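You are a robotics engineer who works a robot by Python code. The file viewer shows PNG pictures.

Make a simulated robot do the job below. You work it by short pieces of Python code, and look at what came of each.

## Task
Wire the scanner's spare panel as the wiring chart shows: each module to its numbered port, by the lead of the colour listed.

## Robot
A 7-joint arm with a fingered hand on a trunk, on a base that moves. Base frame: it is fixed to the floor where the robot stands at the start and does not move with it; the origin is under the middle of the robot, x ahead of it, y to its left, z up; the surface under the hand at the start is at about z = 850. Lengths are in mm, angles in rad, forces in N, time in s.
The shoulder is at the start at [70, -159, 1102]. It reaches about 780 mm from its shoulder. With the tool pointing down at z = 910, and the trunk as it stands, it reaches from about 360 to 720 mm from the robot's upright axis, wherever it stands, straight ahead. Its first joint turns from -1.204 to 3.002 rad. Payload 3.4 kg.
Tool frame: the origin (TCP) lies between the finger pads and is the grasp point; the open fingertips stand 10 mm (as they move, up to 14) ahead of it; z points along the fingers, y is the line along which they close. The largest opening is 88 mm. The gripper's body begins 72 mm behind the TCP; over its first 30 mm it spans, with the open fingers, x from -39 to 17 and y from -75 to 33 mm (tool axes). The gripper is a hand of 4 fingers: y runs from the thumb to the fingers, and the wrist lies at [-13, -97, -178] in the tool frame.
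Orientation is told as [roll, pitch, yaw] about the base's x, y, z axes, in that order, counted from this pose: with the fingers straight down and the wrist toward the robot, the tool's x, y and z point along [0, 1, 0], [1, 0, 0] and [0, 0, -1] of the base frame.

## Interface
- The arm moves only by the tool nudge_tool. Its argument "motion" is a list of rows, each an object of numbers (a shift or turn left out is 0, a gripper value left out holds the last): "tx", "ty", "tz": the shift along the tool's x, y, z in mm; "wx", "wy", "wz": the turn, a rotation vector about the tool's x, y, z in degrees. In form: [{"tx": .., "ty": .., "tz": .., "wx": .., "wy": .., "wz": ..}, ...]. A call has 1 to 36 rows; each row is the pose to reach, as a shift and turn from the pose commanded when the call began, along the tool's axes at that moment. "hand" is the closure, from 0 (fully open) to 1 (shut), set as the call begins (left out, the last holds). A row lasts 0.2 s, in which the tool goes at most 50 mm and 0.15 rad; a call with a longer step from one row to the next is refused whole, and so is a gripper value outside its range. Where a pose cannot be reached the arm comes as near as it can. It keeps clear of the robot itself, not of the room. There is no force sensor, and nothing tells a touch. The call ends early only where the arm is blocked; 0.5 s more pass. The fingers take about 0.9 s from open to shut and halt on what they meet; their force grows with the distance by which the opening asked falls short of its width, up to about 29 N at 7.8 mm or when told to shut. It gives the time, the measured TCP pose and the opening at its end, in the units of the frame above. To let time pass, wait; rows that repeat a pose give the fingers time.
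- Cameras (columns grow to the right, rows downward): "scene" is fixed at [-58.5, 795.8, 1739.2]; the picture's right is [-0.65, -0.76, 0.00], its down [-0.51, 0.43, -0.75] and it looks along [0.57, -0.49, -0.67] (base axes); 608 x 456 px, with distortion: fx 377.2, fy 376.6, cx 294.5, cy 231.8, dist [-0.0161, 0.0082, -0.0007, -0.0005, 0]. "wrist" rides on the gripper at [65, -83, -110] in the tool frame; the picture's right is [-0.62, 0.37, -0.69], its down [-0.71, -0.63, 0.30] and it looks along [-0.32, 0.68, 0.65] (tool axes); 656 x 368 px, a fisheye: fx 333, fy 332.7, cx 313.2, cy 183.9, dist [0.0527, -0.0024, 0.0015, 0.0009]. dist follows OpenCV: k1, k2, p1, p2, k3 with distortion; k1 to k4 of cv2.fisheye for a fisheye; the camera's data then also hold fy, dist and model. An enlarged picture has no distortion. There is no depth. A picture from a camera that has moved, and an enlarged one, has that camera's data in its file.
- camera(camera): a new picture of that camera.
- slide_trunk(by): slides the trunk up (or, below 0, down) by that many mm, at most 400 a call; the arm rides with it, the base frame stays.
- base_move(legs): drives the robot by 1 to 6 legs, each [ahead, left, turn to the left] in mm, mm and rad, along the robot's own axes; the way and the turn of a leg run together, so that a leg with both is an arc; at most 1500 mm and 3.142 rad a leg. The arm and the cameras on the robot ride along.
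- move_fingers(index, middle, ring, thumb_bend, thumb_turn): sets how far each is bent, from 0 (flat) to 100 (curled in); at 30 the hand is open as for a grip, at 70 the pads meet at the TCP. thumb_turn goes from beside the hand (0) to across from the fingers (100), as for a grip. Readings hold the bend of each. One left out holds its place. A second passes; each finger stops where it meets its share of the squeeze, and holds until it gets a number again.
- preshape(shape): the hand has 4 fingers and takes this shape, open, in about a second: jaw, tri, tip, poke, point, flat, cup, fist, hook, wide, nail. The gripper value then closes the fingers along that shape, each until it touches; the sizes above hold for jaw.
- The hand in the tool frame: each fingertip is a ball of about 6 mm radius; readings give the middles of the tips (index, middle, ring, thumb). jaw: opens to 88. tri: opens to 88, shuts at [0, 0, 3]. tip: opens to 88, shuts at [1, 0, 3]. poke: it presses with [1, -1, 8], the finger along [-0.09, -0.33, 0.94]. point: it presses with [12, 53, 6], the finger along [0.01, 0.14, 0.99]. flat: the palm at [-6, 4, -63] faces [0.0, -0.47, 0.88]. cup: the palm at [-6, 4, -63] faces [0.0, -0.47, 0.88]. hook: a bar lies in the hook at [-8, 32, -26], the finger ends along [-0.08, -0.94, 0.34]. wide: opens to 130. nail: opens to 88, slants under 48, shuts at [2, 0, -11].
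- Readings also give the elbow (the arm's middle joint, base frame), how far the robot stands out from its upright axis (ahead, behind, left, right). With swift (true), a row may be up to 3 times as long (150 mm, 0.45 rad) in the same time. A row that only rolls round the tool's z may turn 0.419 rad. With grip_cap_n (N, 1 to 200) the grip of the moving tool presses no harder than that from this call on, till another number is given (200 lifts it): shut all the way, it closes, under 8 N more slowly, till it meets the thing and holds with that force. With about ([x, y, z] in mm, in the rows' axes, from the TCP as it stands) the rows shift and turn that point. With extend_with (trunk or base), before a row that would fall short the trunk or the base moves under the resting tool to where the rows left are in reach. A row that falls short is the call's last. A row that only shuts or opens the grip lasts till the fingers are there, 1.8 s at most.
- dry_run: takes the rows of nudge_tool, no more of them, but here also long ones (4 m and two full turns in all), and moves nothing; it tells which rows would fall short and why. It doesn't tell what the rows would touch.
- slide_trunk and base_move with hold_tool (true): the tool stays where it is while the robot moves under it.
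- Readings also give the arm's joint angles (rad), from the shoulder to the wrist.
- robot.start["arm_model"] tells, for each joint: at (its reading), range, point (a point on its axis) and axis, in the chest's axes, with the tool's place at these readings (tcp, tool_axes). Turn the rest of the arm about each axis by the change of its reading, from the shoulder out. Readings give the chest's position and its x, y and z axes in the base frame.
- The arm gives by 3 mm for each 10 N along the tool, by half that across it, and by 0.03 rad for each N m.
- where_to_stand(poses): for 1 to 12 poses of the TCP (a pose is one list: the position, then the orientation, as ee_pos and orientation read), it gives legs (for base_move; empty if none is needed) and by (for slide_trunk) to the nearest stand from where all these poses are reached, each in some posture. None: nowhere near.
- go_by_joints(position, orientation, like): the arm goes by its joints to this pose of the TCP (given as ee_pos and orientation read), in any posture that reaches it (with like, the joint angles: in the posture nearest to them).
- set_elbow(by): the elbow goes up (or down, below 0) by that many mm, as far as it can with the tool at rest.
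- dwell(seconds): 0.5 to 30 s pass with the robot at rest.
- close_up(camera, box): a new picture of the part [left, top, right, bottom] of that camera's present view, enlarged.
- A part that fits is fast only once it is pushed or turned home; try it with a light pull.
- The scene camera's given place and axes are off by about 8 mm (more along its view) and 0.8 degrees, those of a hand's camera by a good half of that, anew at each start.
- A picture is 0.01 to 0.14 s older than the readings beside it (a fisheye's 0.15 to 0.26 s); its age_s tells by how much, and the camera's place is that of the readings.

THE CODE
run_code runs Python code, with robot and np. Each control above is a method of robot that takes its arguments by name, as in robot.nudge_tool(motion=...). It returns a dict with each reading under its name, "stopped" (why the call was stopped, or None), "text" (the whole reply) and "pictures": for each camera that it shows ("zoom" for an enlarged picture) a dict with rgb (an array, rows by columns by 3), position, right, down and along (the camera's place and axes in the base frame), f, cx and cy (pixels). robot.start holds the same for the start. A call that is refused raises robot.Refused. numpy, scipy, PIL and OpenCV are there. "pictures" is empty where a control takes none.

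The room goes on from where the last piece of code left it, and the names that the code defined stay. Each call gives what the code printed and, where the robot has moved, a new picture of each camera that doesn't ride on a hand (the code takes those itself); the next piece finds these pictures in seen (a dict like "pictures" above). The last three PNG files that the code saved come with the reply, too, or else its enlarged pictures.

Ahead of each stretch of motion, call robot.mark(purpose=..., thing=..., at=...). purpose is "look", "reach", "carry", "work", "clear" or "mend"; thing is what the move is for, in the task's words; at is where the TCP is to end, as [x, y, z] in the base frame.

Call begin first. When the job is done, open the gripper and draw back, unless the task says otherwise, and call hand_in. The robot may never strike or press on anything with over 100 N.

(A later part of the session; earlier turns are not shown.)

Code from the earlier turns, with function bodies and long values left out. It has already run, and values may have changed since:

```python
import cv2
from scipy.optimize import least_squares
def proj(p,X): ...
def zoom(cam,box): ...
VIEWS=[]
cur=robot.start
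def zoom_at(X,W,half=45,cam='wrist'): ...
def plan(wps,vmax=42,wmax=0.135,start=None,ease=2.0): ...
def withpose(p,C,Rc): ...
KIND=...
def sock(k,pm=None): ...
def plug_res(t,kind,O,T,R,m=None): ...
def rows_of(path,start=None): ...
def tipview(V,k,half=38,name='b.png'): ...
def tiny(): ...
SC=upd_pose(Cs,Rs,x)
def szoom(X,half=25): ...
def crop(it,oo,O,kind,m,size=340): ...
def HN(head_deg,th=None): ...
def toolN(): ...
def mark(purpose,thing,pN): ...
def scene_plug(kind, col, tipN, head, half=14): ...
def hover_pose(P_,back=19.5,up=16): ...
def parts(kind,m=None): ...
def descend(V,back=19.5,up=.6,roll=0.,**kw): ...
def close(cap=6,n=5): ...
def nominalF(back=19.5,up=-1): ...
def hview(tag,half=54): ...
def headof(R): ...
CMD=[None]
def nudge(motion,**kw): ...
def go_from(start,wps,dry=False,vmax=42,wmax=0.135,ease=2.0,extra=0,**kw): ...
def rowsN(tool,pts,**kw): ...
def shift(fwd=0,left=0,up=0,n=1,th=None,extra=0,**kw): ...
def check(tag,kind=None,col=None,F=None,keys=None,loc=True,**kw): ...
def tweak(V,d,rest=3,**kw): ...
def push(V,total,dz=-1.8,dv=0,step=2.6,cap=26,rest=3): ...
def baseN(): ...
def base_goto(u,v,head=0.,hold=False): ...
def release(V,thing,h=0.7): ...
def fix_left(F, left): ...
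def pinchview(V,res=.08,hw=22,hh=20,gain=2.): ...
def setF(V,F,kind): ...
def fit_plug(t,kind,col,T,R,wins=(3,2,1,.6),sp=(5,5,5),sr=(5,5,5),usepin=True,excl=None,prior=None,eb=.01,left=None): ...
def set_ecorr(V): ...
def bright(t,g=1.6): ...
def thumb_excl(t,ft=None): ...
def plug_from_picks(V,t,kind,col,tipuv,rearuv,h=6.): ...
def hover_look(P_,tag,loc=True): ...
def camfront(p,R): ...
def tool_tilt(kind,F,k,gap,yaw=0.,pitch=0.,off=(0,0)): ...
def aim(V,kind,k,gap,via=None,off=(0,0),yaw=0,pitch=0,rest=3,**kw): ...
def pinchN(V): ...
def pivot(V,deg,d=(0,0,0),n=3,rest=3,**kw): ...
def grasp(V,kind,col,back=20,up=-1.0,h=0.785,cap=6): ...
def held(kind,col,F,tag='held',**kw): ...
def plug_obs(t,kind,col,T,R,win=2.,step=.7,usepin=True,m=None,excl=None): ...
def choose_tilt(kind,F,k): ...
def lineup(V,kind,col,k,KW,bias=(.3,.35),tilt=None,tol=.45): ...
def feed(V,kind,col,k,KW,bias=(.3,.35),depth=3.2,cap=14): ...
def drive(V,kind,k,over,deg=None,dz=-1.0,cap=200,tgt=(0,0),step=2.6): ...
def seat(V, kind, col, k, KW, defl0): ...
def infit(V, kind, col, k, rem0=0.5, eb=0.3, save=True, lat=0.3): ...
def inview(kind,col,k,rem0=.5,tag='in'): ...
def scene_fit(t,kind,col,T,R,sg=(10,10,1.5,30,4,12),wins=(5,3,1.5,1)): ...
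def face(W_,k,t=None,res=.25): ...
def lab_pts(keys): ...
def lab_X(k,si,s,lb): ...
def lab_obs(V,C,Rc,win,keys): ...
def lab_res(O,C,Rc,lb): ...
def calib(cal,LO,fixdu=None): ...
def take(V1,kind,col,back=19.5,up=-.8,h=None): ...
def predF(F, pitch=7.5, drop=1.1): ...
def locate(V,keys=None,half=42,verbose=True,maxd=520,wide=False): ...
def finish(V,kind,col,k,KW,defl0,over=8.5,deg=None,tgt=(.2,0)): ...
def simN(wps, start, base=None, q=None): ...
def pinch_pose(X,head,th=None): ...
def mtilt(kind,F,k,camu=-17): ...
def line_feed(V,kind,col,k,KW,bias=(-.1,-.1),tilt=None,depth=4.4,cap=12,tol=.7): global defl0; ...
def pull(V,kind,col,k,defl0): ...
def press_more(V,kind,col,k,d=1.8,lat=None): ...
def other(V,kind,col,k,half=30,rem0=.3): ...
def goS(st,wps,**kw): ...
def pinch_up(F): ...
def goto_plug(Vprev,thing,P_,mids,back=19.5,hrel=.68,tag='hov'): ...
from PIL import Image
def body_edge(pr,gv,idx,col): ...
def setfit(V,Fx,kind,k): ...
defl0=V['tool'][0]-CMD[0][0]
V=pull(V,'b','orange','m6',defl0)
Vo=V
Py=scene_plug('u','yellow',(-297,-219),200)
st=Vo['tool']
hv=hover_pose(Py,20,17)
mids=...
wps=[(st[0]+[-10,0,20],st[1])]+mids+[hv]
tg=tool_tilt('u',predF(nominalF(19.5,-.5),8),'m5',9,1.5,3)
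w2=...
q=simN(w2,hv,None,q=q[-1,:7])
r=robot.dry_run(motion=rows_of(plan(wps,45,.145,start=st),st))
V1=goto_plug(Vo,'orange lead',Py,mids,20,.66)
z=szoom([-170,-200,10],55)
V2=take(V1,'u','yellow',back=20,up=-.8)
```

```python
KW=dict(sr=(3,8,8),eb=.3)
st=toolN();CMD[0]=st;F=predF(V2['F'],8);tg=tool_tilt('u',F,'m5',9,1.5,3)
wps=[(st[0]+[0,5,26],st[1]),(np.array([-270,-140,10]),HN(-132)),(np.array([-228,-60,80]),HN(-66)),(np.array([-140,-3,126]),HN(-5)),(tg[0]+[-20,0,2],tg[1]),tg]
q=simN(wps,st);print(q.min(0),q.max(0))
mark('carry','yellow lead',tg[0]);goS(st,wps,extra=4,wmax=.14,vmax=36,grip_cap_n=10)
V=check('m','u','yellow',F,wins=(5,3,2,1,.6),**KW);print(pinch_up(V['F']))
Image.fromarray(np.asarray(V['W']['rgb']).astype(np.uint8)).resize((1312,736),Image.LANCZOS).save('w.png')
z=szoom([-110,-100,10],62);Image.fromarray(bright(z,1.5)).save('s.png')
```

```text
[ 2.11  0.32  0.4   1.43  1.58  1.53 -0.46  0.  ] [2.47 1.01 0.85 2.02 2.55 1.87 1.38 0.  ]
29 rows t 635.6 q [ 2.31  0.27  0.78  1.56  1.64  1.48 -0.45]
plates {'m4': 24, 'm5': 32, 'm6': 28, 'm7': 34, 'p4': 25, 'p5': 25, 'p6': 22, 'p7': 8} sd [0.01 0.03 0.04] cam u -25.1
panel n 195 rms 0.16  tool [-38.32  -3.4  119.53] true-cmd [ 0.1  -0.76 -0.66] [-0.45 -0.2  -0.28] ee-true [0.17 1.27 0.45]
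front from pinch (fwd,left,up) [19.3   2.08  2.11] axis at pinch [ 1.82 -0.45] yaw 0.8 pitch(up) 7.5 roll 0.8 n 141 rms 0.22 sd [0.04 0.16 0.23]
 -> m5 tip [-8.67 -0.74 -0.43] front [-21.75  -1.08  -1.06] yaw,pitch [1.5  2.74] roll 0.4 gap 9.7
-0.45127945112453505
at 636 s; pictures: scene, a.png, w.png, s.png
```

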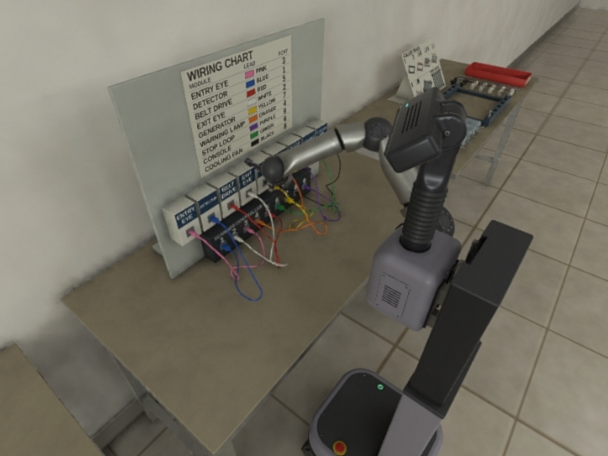

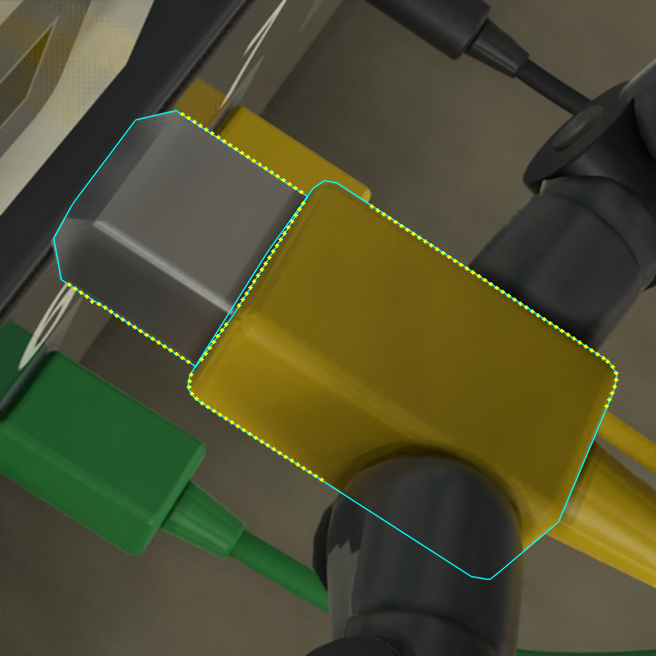

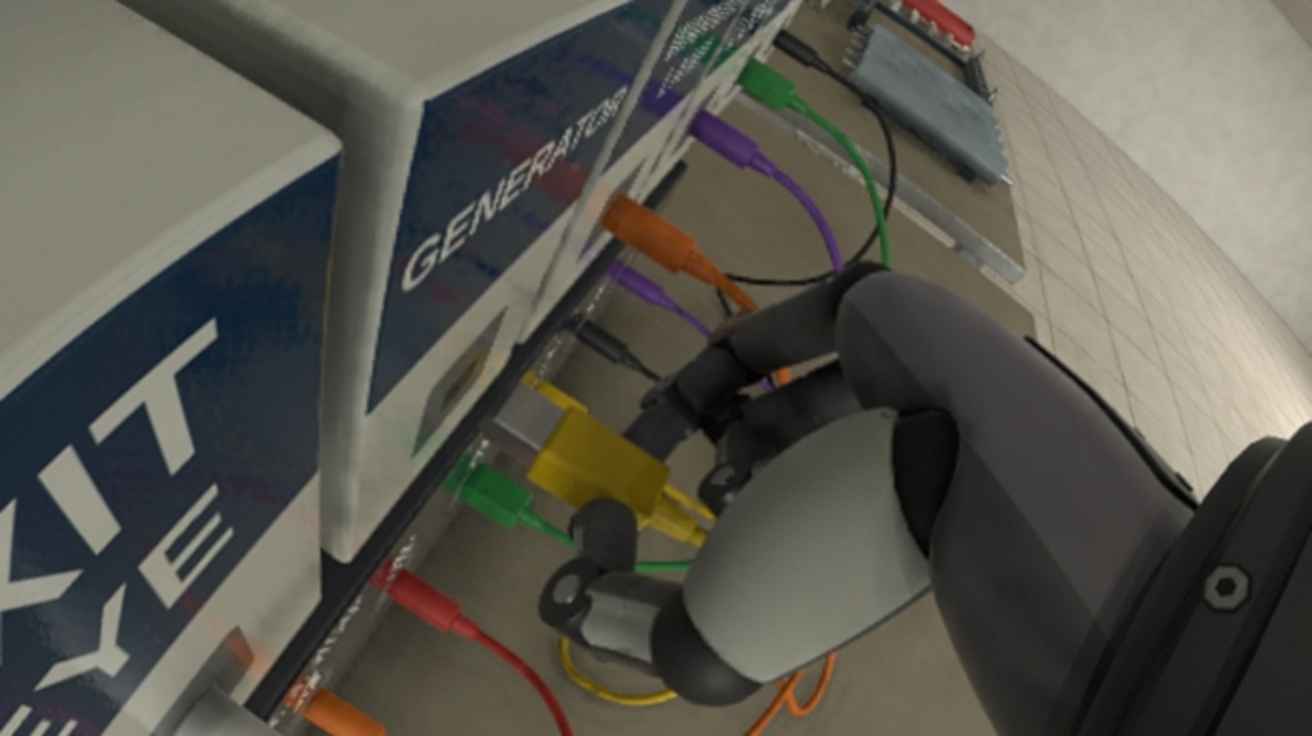

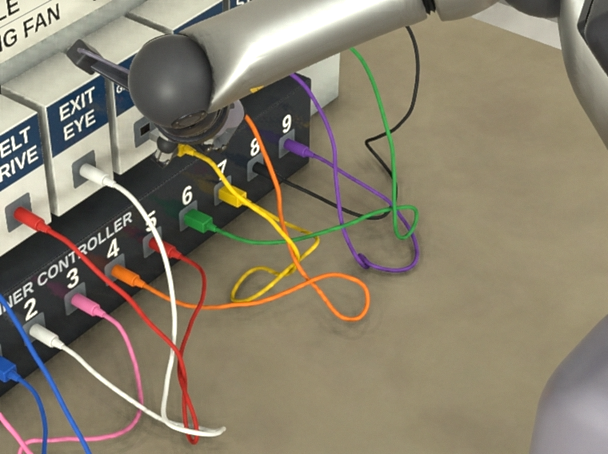

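```python
KW=dict(sr=(3,6,6),eb=.3,wins=(1.5,1,.6))
V,ok=line_feed(V,'u','yellow','m5',KW,bias=(.2,0),depth=4.2,tol=.85,cap=12);print(ok)
tipview(V,'m5');
```

```text
tilt 1.5 2.5
6 rows t 637.1 q [ 2.3   0.26  0.78  1.52  1.64  1.48 -0.47]
plates {'m4': 16, 'm5': 31, 'm6': 25, 'm7': 31, 'p4': 16, 'p5': 24, 'p6': 21, 'p7': 8} sd [0.02 0.06 0.07] cam u -18.9
panel n 171 rms 0.18  tool [-33.03  -1.97 120.1 ] true-cmd [-0.73 -0.23 -0.8 ] [-0.31 -0.06 -0.32] ee-true [0.03 1.23 0.28]
front from pinch (fwd,left,up) [19.3   2.12  2.23] axis at pinch [ 1.83 -0.39] yaw 0.9 pitch(up) 7.8 roll 1.1 n 137 rms 0.25 sd [0.03 0.16 0.23]
 -> m5 tip [-3.3   0.77  0.1 ] front [-16.38   0.42  -0.48] yaw,pitch [1.55 2.56] roll 0.4 gap 9.7
plates {'m4': 11, 'm5': 26, 'm6': 25, 'm7': 25, 'p4': 11, 'p5': 18, 'p6': 17, 'p7': 7} sd [0.02 0.11 0.1 ] cam u -12.0
panel n 140 rms 0.21  tool [-26.    -2.08 120.28] true-cmd [-1.21  0.19 -0.3 ] [-0.28 -0.13 -0.32] ee-true [0.58 0.53 0.4 ]
front from pinch (fwd,left,up) [18.28  1.89  1.77] axis at pinch [ 1.61 -0.66] yaw 0.9 pitch(up) 7.6 roll 1.3 n 121 rms 0.25 sd [0.04 0.18 0.25]
 -> m5 tip [ 2.67  0.43 -0.08] front [-10.41   0.07  -0.64] yaw,pitch [1.57 2.45] roll 0.7 gap 9.1
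pinch [-28.78  -0.44  -1.43] camfront 1.4
True
at 639 s; pictures: scene, a.png, b.png
```

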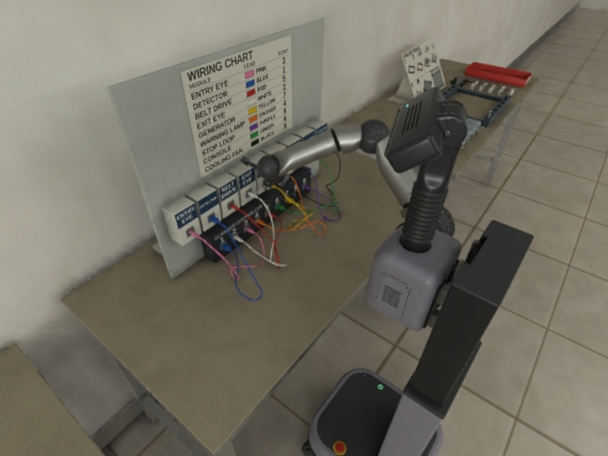

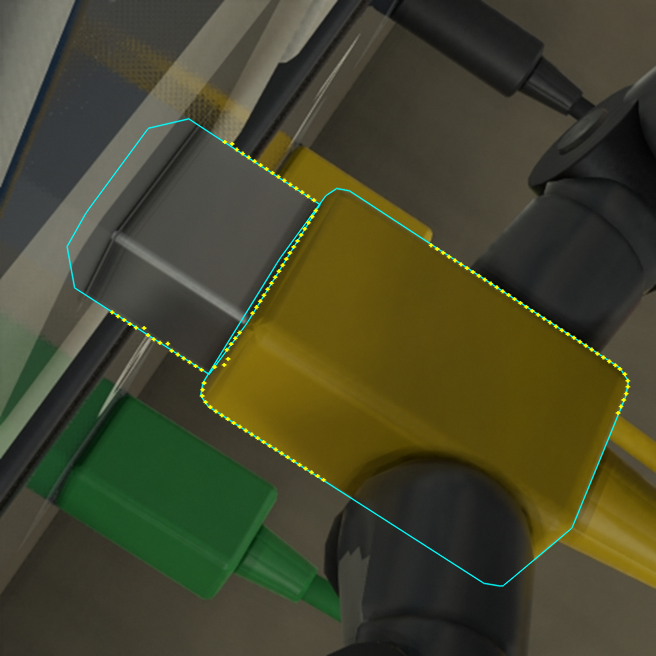

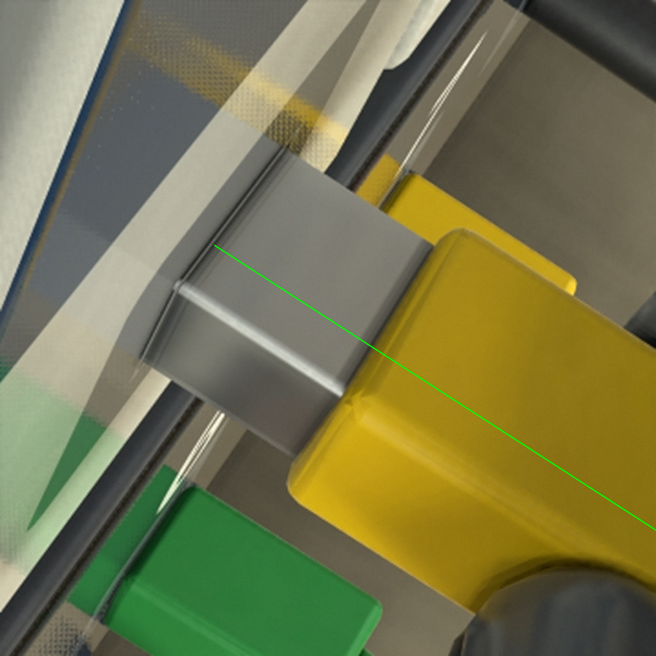

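```python
V,ok=finish(V,'u','yellow','m5',KW,defl0,over=10.0,tgt=(1.9,0));print(ok,V['front']-sock('m5'),pinchN(V)-sock('m5'))
tipview(V,'m5',32);
```

```text
pivot 7.1 push 20.4
plates {'m5': 18, 'm6': 24, 'm7': 25, 'p4': 8, 'p5': 19, 'p6': 13, 'p7': 7} sd [0.03 0.17 0.2 ] cam u -12.9
panel n 113 rms 0.19  tool [-11.78  -0.71 122.14] true-cmd [-8.65 -0.91  0.75] [-0.34 -0.1  -0.63] ee-true [1.17 1.19 1.74]
in in-socket fit: front [-0.29  0.29 -0.41] yaw,pitch [0.52 1.23] n 92 rms 0.29 eb -0.23 fwd 15.6
defl [-7.92 -0.69  1.55] 6.7 camfront -0.0
True [-0.29  0.29 -0.41] [-15.85   0.14  -0.75]
at 642 s; pictures: scene, a.png, b.png
```

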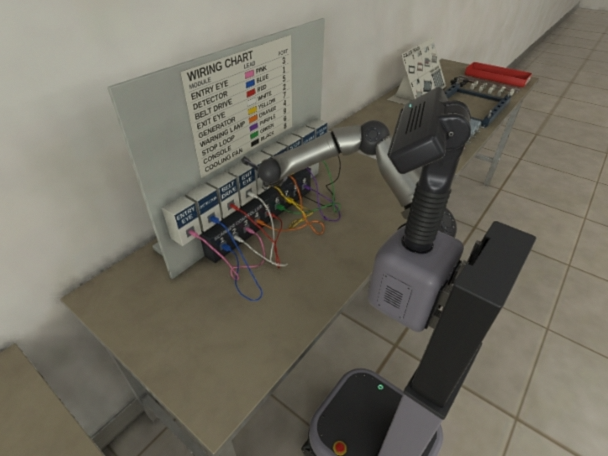

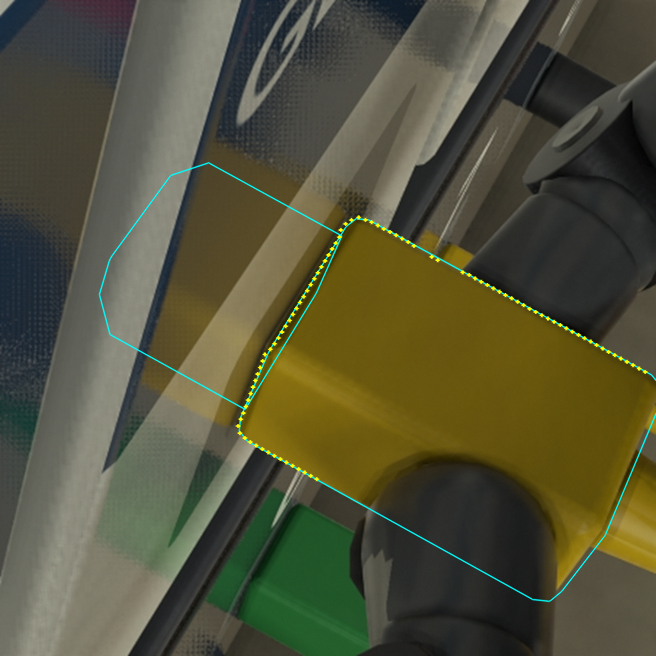

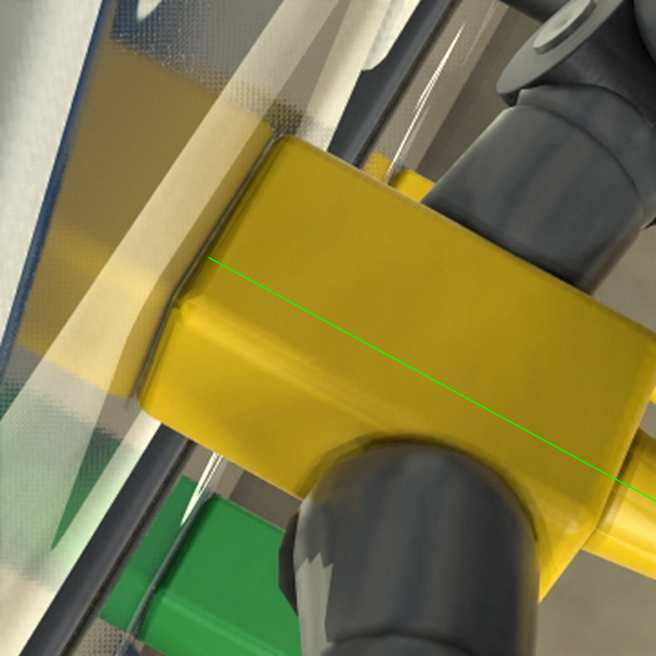

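```python
V=pull(V,'u','yellow','m5',defl0)
tipview(V,'m5',32)
CH={'m1':('j','pink'),'p3':('j','pink'),'m2':('u','blue'),'p1':('u','blue'),'m3':('b','red'),'p5':('b','red'),'m4':('j','white'),'p2':('j','white'),'m5':('u','yellow'),'p7':('u','yellow'),'m6':('b','orange'),'p4':('b','orange'),'m7':('j','purple'),'p9':('j','purple'),'m8':('u','green'),'p6':('u','green'),'m9':('b','black'),'p8':('b','black')}
def looks(V,keys,half=16,name='c.png',cols=4):
    q=withpose(V['W'],V['C'],V['Rc']);ims=[]
    for k in keys:
        t=zoom_at(sock(k)+[-6,0,0],q,half)
        if t is None: print(k,'not in view');continue
        a=np.ascontiguousarray(cv2.resize(bright(t,1.7),(328,328),interpolation=cv2.INTER_AREA));cv2.putText(a,k+' '+CH[k][1],(5,20),0,.6,(0,255,255),2);ims.append(a)
    while len(ims)%cols: ims.append(np.zeros((328,328,3),np.uint8))
    Image.fromarray(np.vstack([np.hstack(ims[i:i+cols]) for i in range(0,len(ims),cols)])).save(name)
looks(V,['m4','m6','m7','m8','m9','p3','p4','p5','p6','p7','p8','p9'])
```

```text
plates {'m5': 21, 'm6': 25, 'm7': 30, 'p4': 9, 'p5': 23, 'p6': 18, 'p7': 8} sd [0.03 0.13 0.15] cam u -15.2
panel n 133 rms 0.16  tool [-13.59  -0.78 121.6 ] true-cmd [ 1.44 -0.16 -1.35] [-0.27 -0.15 -0.35] ee-true [1.4  1.45 1.48]
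pull in-socket fit: front [-0.25  0.2  -0.54] yaw,pitch [-0.28  0.8 ] n 101 rms 0.35 eb -0.27 fwd 17.4
after pull: gap 0.25 defl [ 2.17  0.07 -0.56]
m4 not in view
p3 not in view
p4 not in view
at 644 s; pictures: scene, a.png, b.png, c.png
```

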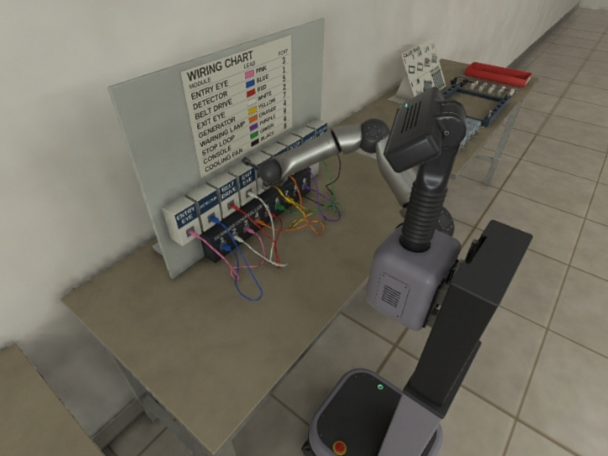

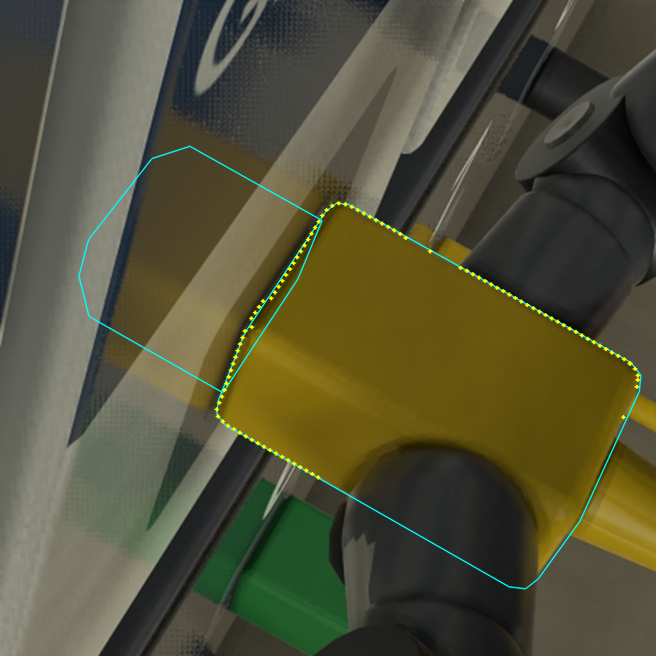

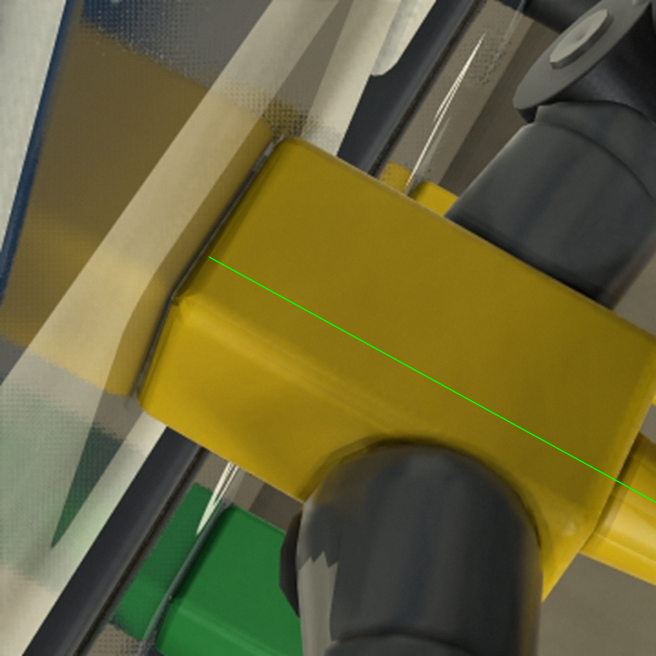

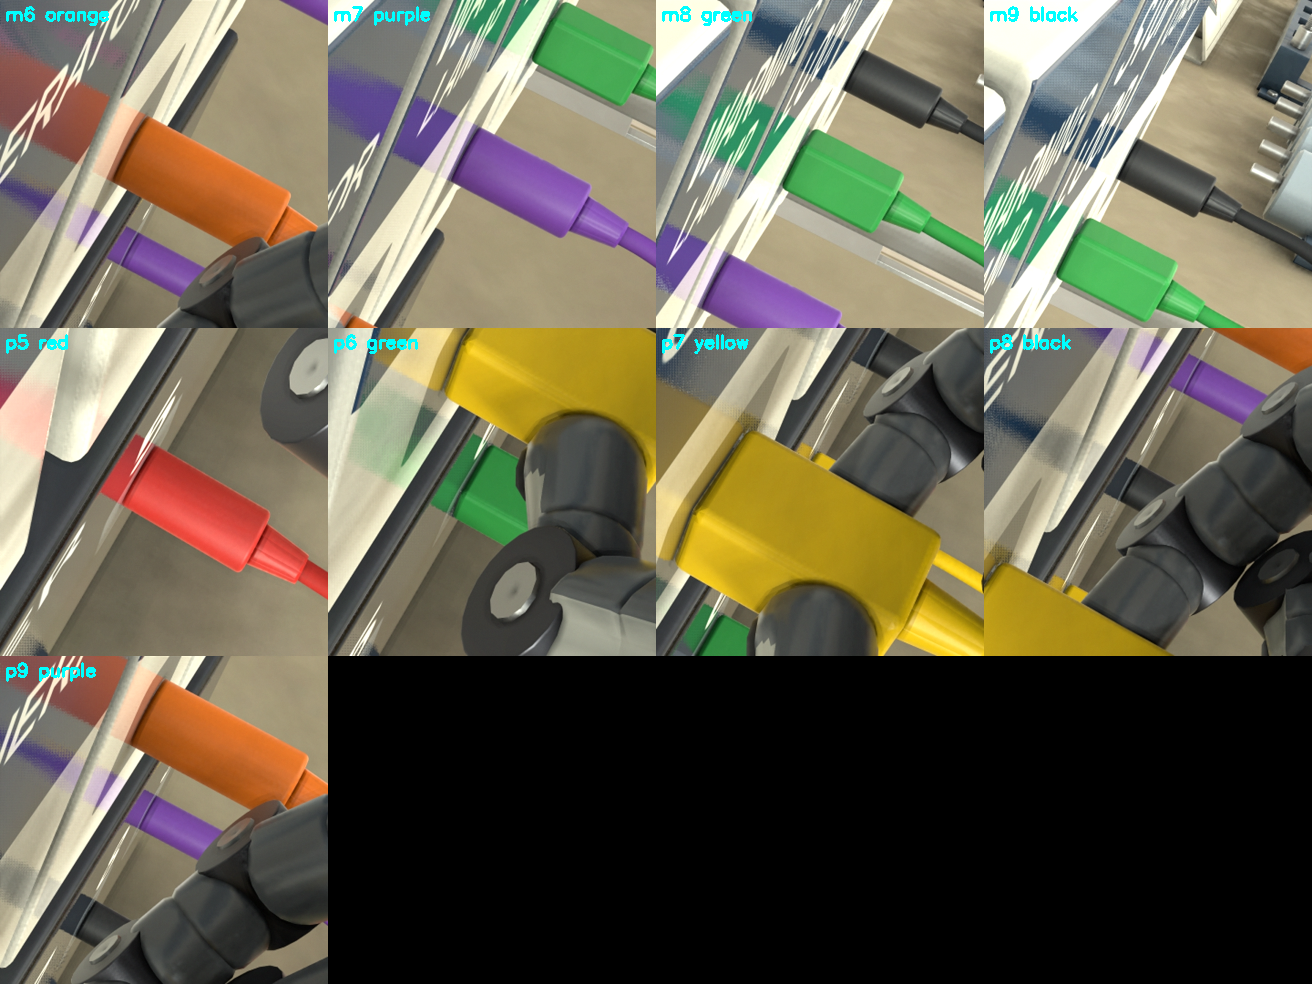

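```python
set_ecorr(V);st=V['tool']
wps=[(st[0]+[-12,0,20],st[1]),(np.array([-90,-5,160]),HN(0)),(np.array([-185,-40,200]),HN(0))]
q=simN(wps,st);print(q.min(0),q.max(0))
r=robot.dry_run(motion=rows_of(plan(wps,36,.135,start=st),st));print(r['text'][:60])
assert 'every row is in reach' in r['text']
release(V,'yellow lead',.66);CMD[0]=st
mark('clear','yellow lead',wps[-1][0]);goS(st,wps,extra=3,vmax=36,hand=0.0)
print(cur['finger_gap'])
z=szoom([-60,0,60],105);Image.fromarray(bright(z,1.4)).resize((1216,912),Image.LANCZOS).save('s.png')
Vf=check('final')
```

```text
[ 2.31  0.27  0.78  1.55  1.55  1.44 -0.37  0.  ] [ 2.69  0.68  0.92  2.18  1.68  1.75 -0.26  0.  ]
every row is in reach
fingertips at the last pose, as now be
11 rows t 647.2 q [ 2.81  0.61  0.81  2.19  1.74  1.65 -0.29]
78.1
panel n 195 rms 0.22  tool [-188.01  -40.93  202.14] true-cmd [-3.01 -0.93  2.14] [-0.05  0.05  0.33] ee-true [0.09 2.5  1.44]
at 649 s; pictures: scene, s.png, a.png
```

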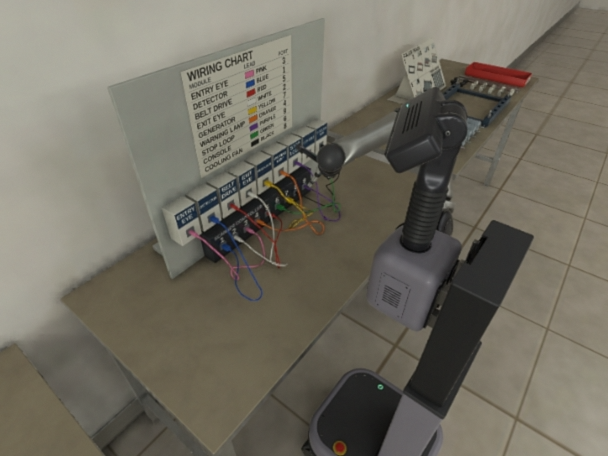

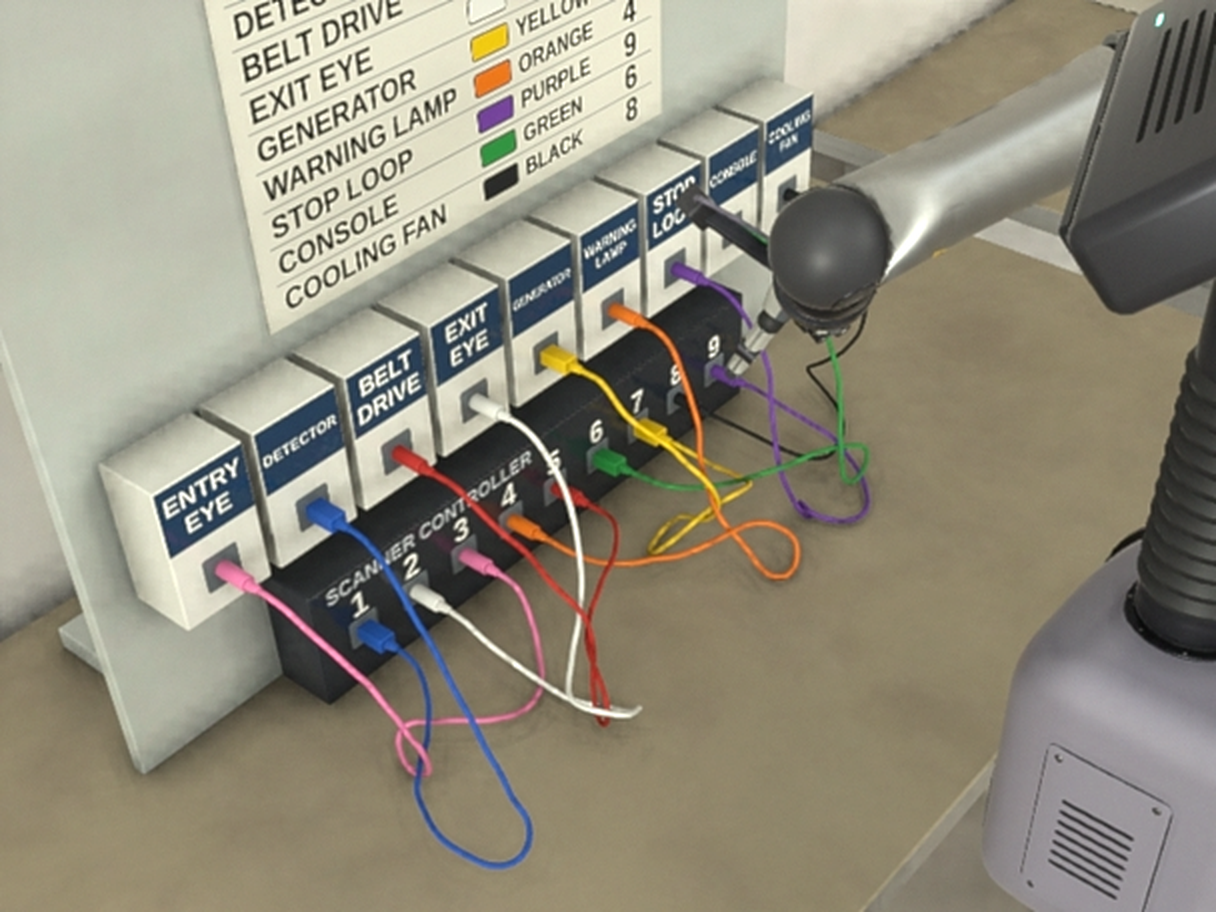

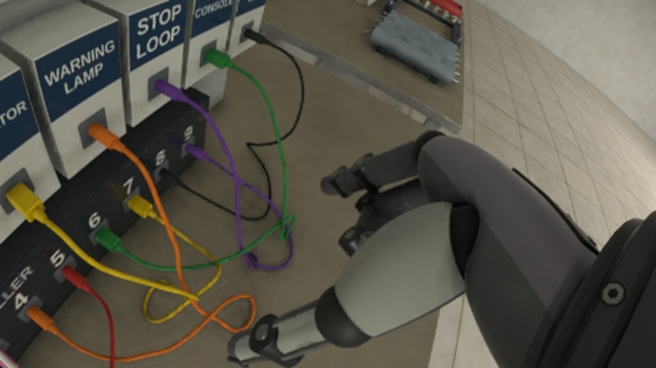

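```python
for k in ['m5','m6','m7','m8','m9','p4','p5','p6','p7','p8','p9']:
    try: other(Vf,CH[k][0],CH[k][1],k,half=26)
    except Exception as e: print(k,'err',e)
C,Rc=SC;ims=[]
for k in ['m1','m2','m3','m4','m5','m6','p1','p2','p3','p4','p5','p6']:
    kind,col=CH[k];t=szoom(sock(k)+[-14,0,0],14)
    # depth of the plug along its socket's axis, from the enlarged scene picture
    x=np.zeros(3)
    def ps(x): return Rc.T@(sock(k)+x-C),Rc.T
    for win in (2.5,1.5,1):
        O=plug_obs(t,kind,col,*ps(x),win=win,step=1,usepin=False)
        if len(O)<8: break
        def f(x): q=plug_res(t,kind,O,*ps(x))/win;return np.r_[q/(1+q*q)**.35,x/[5,.7,.7]]
        x=least_squares(f,x).x
    print('scene',k,col,x,len(O))
    a=np.ascontiguousarray(cv2.resize(bright(t,1.4),(328,246),interpolation=cv2.INTER_AREA));cv2.putText(a,k+' '+col,(5,20),0,.6,(0,255,255),2);ims.append(a)
Image.fromarray(np.vstack([np.hstack(ims[i:i+4]) for i in range(0,12,4)])).save('d.png')
looks(Vf,['m5','m6','m7','m8','m9','p4','p5','p6','p7','p8','p9'],half=14)
z=zoom('scene',[172,28,304,180]);Image.fromarray(np.asarray(z['rgb']).astype(np.uint8)).save('e.png')
```

```text
m5 yellow [-0.24  0.23 -0.58] [-0.29 -0.5 ] 179 0.41
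m6 orange [-0.05  0.1  -0.22] [-0.35  0.58] 143 0.28
m7 purple [-0.34  0.11 -0.19] [-0.55  0.13] 138 0.19
m8 green [-0.2   0.06 -0.45] [-1.07  0.13] 154 0.2
m9 black [ 0.26  0.11 -0.29] [-0.25  0.65] 31 0.32
p4 orange [-0.78 -0.03 -0.02] [ 1.79 -0.51] 150 0.19
p5 red [-0.05  0.1  -0.09] [-0.19 -0.45] 143 0.1
p6 green [-0.17  0.19 -0.25] [-0.21 -0.96] 162 0.24
p7 yellow [-0.61  0.18 -0.09] [-0.47 -0.28] 158 0.28
p8 black [-0.31  0.15 -0.21] [-0.55  0.46] 57 0.57
p9 purple [-0.12  0.03 -0.08] [-0.42 -0.22] 135 0.14
scene m1 pink [-0.34  0.06 -0.23] 60
scene m2 blue [-0.17 -0.   -0.69] 71
scene m3 red [-0.74  0.5  -0.48] 61
scene m4 white [-0.72  0.25 -0.24] 44
scene m5 yellow [-0.33  0.05 -0.79] 72
scene m6 orange [-0.42  0.18 -0.45] 62
scene p1 blue [-0.4   0.09 -0.37] 72
scene p2 white [-0.78  0.29 -0.15] 62
scene p3 pink [-0.53  0.11 -0.17] 62
scene p4 orange [-1.09  0.07 -0.07] 62
scene p5 red [-0.3   0.07 -0.2 ] 50
scene p6 green [-0.37 -0.15 -0.37] 72
at 665 s; pictures: d.png, c.png, e.png
```

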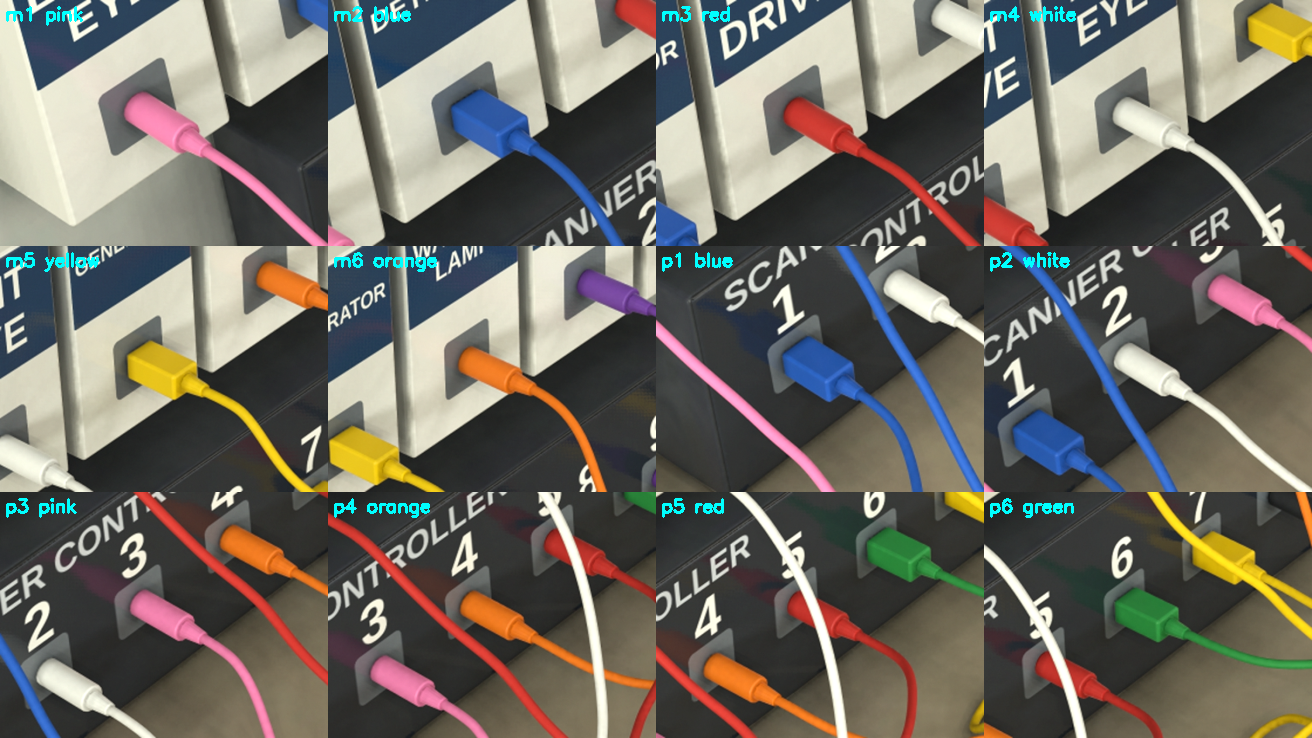

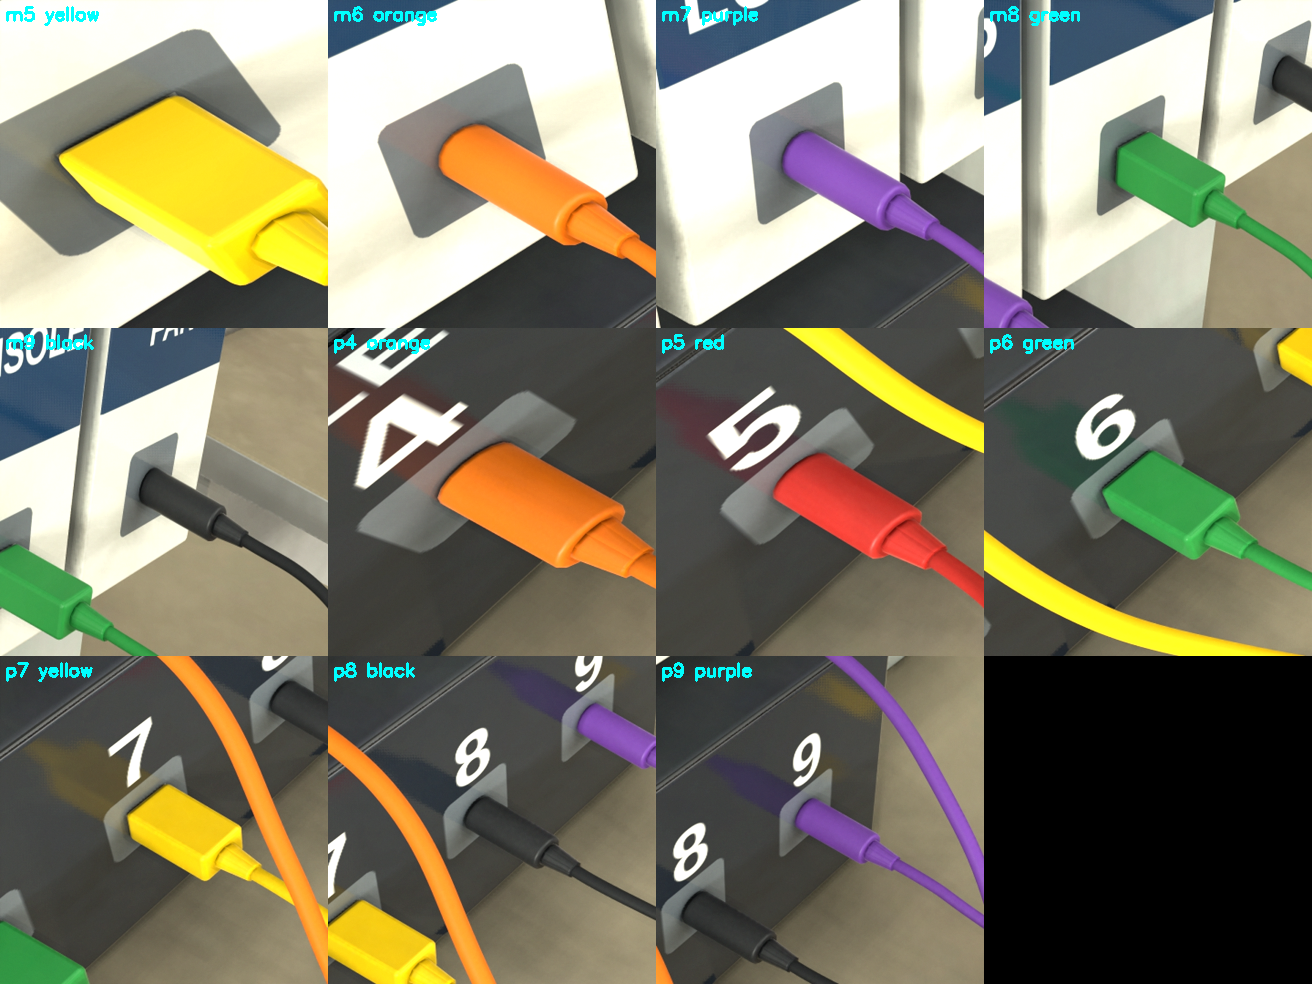

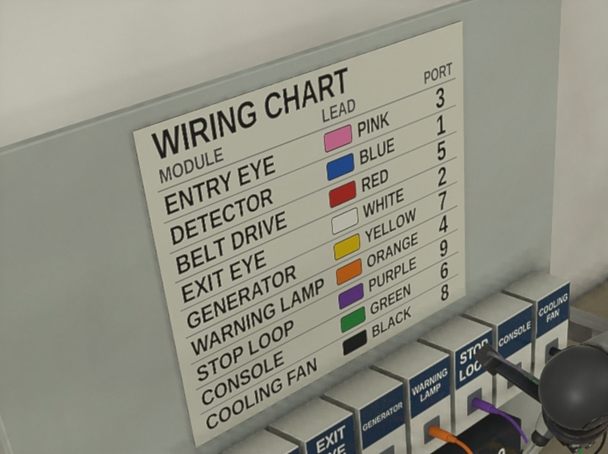

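```python
for Vx in VIEWS:
    if Vx.get('tag') in('pull','in') and 'front' in Vx:
        k=min(KIND,key=lambda k:np.linalg.norm(sock(k)-Vx['front']));e=Vx['front']-sock(k)
        if e[0]>-1.6: print(Vx['rd']['t'],Vx['tag'],k,np.round(e,2))
ims=[]
for k in('p4','p7','p5','p6'):
    for Vx in VIEWS:
        if 'C' not in Vx or not Vx.get('ok') or Vx['rd']['t']<540: continue
        ts=[Vx.get('h')]+list(Vx.get('z',{}).values() if isinstance(Vx.get('z'),dict) else Vx.get('z') or [])
        best=None
        for t in ts:
            if t is None: continue
            q=withpose(t,Vx['C'],Vx['Rc']);uv=proj(q,np.array([sock(k),sock(k)+[-26,0,0]]))
            if (uv>40).all() and (uv<610).all() and (best is None or t['f']>best['f']): best=t
        if best is None: continue
        p,R=Vx['tool']
        try: F_=fit_plug(best,CH[k][0],CH[k][1],R.T@(sock(k)+[-.4,0,0]-p),R.T,wins=(1.2,.8,.5),sp=(3,.3,.3),sr=(.7,.7,.7),usepin=False,eb=.3)
        except Exception as e: continue
        if F_['n']>80 and F_['rms']<.3: print(k,Vx['rd']['t'],np.round(p+R@F_['T']-sock(k),2),F_['n'],round(F_['rms'],2),'cam',np.round(Vx['C']))
tiny()
```

```text
194.8 in p3 [-0.17 -0.1  -0.24]
196.7 pull p3 [-0.08 -0.24 -0.96]
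218.2 in p1 [-0.72  0.12  0.2 ]
219.4 in p1 [-0.73  0.87  1.07]
220.2 in p1 [-0.8   1.56  1.87]
221.1 in p1 [-0.59  1.38  1.6 ]
222.4 pull p1 [-0.17 -0.   -0.28]
269.1 in m9 [ 1.04  0.1  -0.06]
271.0 pull m9 [ 1.36  0.17 -0.09]
298.7 in m1 [-0.41 -0.03 -0.11]
300.0 pull m1 [-0.49  0.02 -0.08]
341.8 in p9 [-0.18 -0.32 -0.19]
343.7 pull p9 [-0.04 -0.17 -0.16]
380.8 in m7 [-0.25 -0.3  -0.17]
382.7 pull m7 [-0.21 -0.24 -0.25]
384.2 pull m7 [-0.2  -0.08 -0.33]
410.6 in p4 [-0.51 -0.27 -0.21]
411.7 in p4 [-0.33 -0.22 -0.2 ]
413.2 pull p4 [-0.44 -0.27 -0.19]
461.8 in p2 [-0.32  0.03 -0.08]
463.6 pull p2 [-0.28  0.19 -0.21]
485.0 in m4 [-0.59 -0.    0.01]
486.7 pull m4 [-0.49  0.16 -0.12]
508.3 in m2 [-0.44 -0.1  -0.28]
509.4 in m2 [-0.24  0.03 -0.27]
510.9 pull m2 [-0.3   0.18 -0.27]
540.3 in p6 [-0.13  0.04 -0.28]
541.8 pull p6 [-0.16  0.03 -0.52]
567.2 in m8 [-0.77 -0.29 -0.23]
568.3 in m8 [-0.68 -0.28 -0.23]
569.4 in m8 [-0.34  0.   -0.31]
571.3 pull m8 [-0.18  0.09 -0.53]
592.3 in m3 [ 0.91 -0.02 -0.21]
593.8 pull m3 [-0.19  0.15 -0.32]
617.7 in m6 [-0.2  -0.03 -0.24]
619.5 pull m6 [-0.45  0.02 -0.22]
642.1 in m5 [-0.29  0.29 -0.41]
643.6 pull m5 [-0.25  0.2  -0.54]
p4 584.5 [-0.65  0.05 -0.11] 115 0.12 cam [-24. 241. 246.]
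p4 588.0 [-0.59 -0.   -0.06] 97 0.1 cam [-11. 233. 248.]
p4 635.6 [-0.5   0.05 -0.14] 137 0.13 cam [-25.  78. 245.]
p4 647.2 [-0.75  0.   -0.02] 149 0.16 cam [-185.   39.  329.]
p7 615.4 [-0.43  0.14  0.02] 133 0.26 cam [-18.  -1. 250.]
p7 617.7 [-0.41  0.16  0.01] 124 0.28 cam [-10.  -1. 250.]
p7 619.5 [-0.35  0.25 -0.05] 118 0.23 cam [-13.  -1. 250.]
p5 584.5 [-0.17  0.09 -0.19] 128 0.06 cam [-24. 241. 246.]
p5 586.0 [-0.18 -0.79  0.65] 109 0.08 cam [-12. 234. 244.]
p5 588.0 [-0.01  0.06 -0.11] 107 0.06 cam [-11. 233. 248.]
p5 592.3 [-0.4   0.18 -0.21] 87 0.09 cam [-10. 237. 251.]
p5 593.8 [-0.22 -0.06 -0.01] 97 0.07 cam [-13. 237. 250.]
p5 635.6 [-0.12  0.16 -0.07] 133 0.12 cam [-25.  78. 245.]
p5 637.1 [-0.15  0.13 -0.07] 133 0.12 cam [-19.  80. 245.]
p5 639.2 [-0.21  0.19 -0.08] 123 0.14 cam [-12.  80. 246.]
p5 642.1 [-0.17  0.02 -0.06] 124 0.13 cam [-13.  81. 248.]
p5 643.6 [-0.1  -0.01 -0.05] 128 0.11 cam [-15.  81. 248.]
p5 647.2 [-0.09  0.13 -0.06] 143 0.14 cam [-185.   39.  329.]
p6 584.5 [-0.34  0.04 -0.29] 149 0.15 cam [-24. 241. 246.]
p6 586.0 [-0.34 -0.87  0.74] 149 0.17 cam [-12. 234. 244.]
p6 588.0 [-0.34 -0.02 -0.2 ] 149 0.14 cam [-11. 233. 248.]
p6 592.3 [-0.35  0.12 -0.41] 149 0.15 cam [-10. 237. 251.]
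p6 593.8 [-0.31 -0.14 -0.09] 148 0.15 cam [-13. 237. 250.]
p6 610.3 [-0.19  0.16 -0.28] 154 0.16 cam [-23.  -3. 242.]
p6 611.6 [-0.34  0.27 -0.24] 153 0.16 cam [-14.  -4. 244.]
p6 613.9 [-0.23  0.04 -0.23] 153 0.15 cam [ -9.  -3. 244.]
p6 615.4 [-0.27  0.16 -0.23] 153 0.19 cam [-18.  -1. 250.]
p6 617.7 [-0.34  0.22 -0.24] 153 0.19 cam [-10.  -1. 250.]
p6 619.5 [-0.37  0.33 -0.24] 153 0.2 cam [-13.  -1. 250.]
p6 635.6 [-0.3   0.17 -0.22] 152 0.25 cam [-25.  78. 245.]
p6 637.1 [-0.32  0.16 -0.22] 152 0.24 cam [-19.  80. 245.]
p6 639.2 [-0.32  0.18 -0.24] 152 0.25 cam [-12.  80. 246.]
p6 642.1 [-0.44  0.16 -0.04] 86 0.18 cam [-13.  81. 248.]
p6 647.2 [-0.2   0.19 -0.19] 162 0.24 cam [-185.   39.  329.]
at 665 s; pictures: a.png
```

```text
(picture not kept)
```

Request:
hand_in()

```text
Handed in.
```

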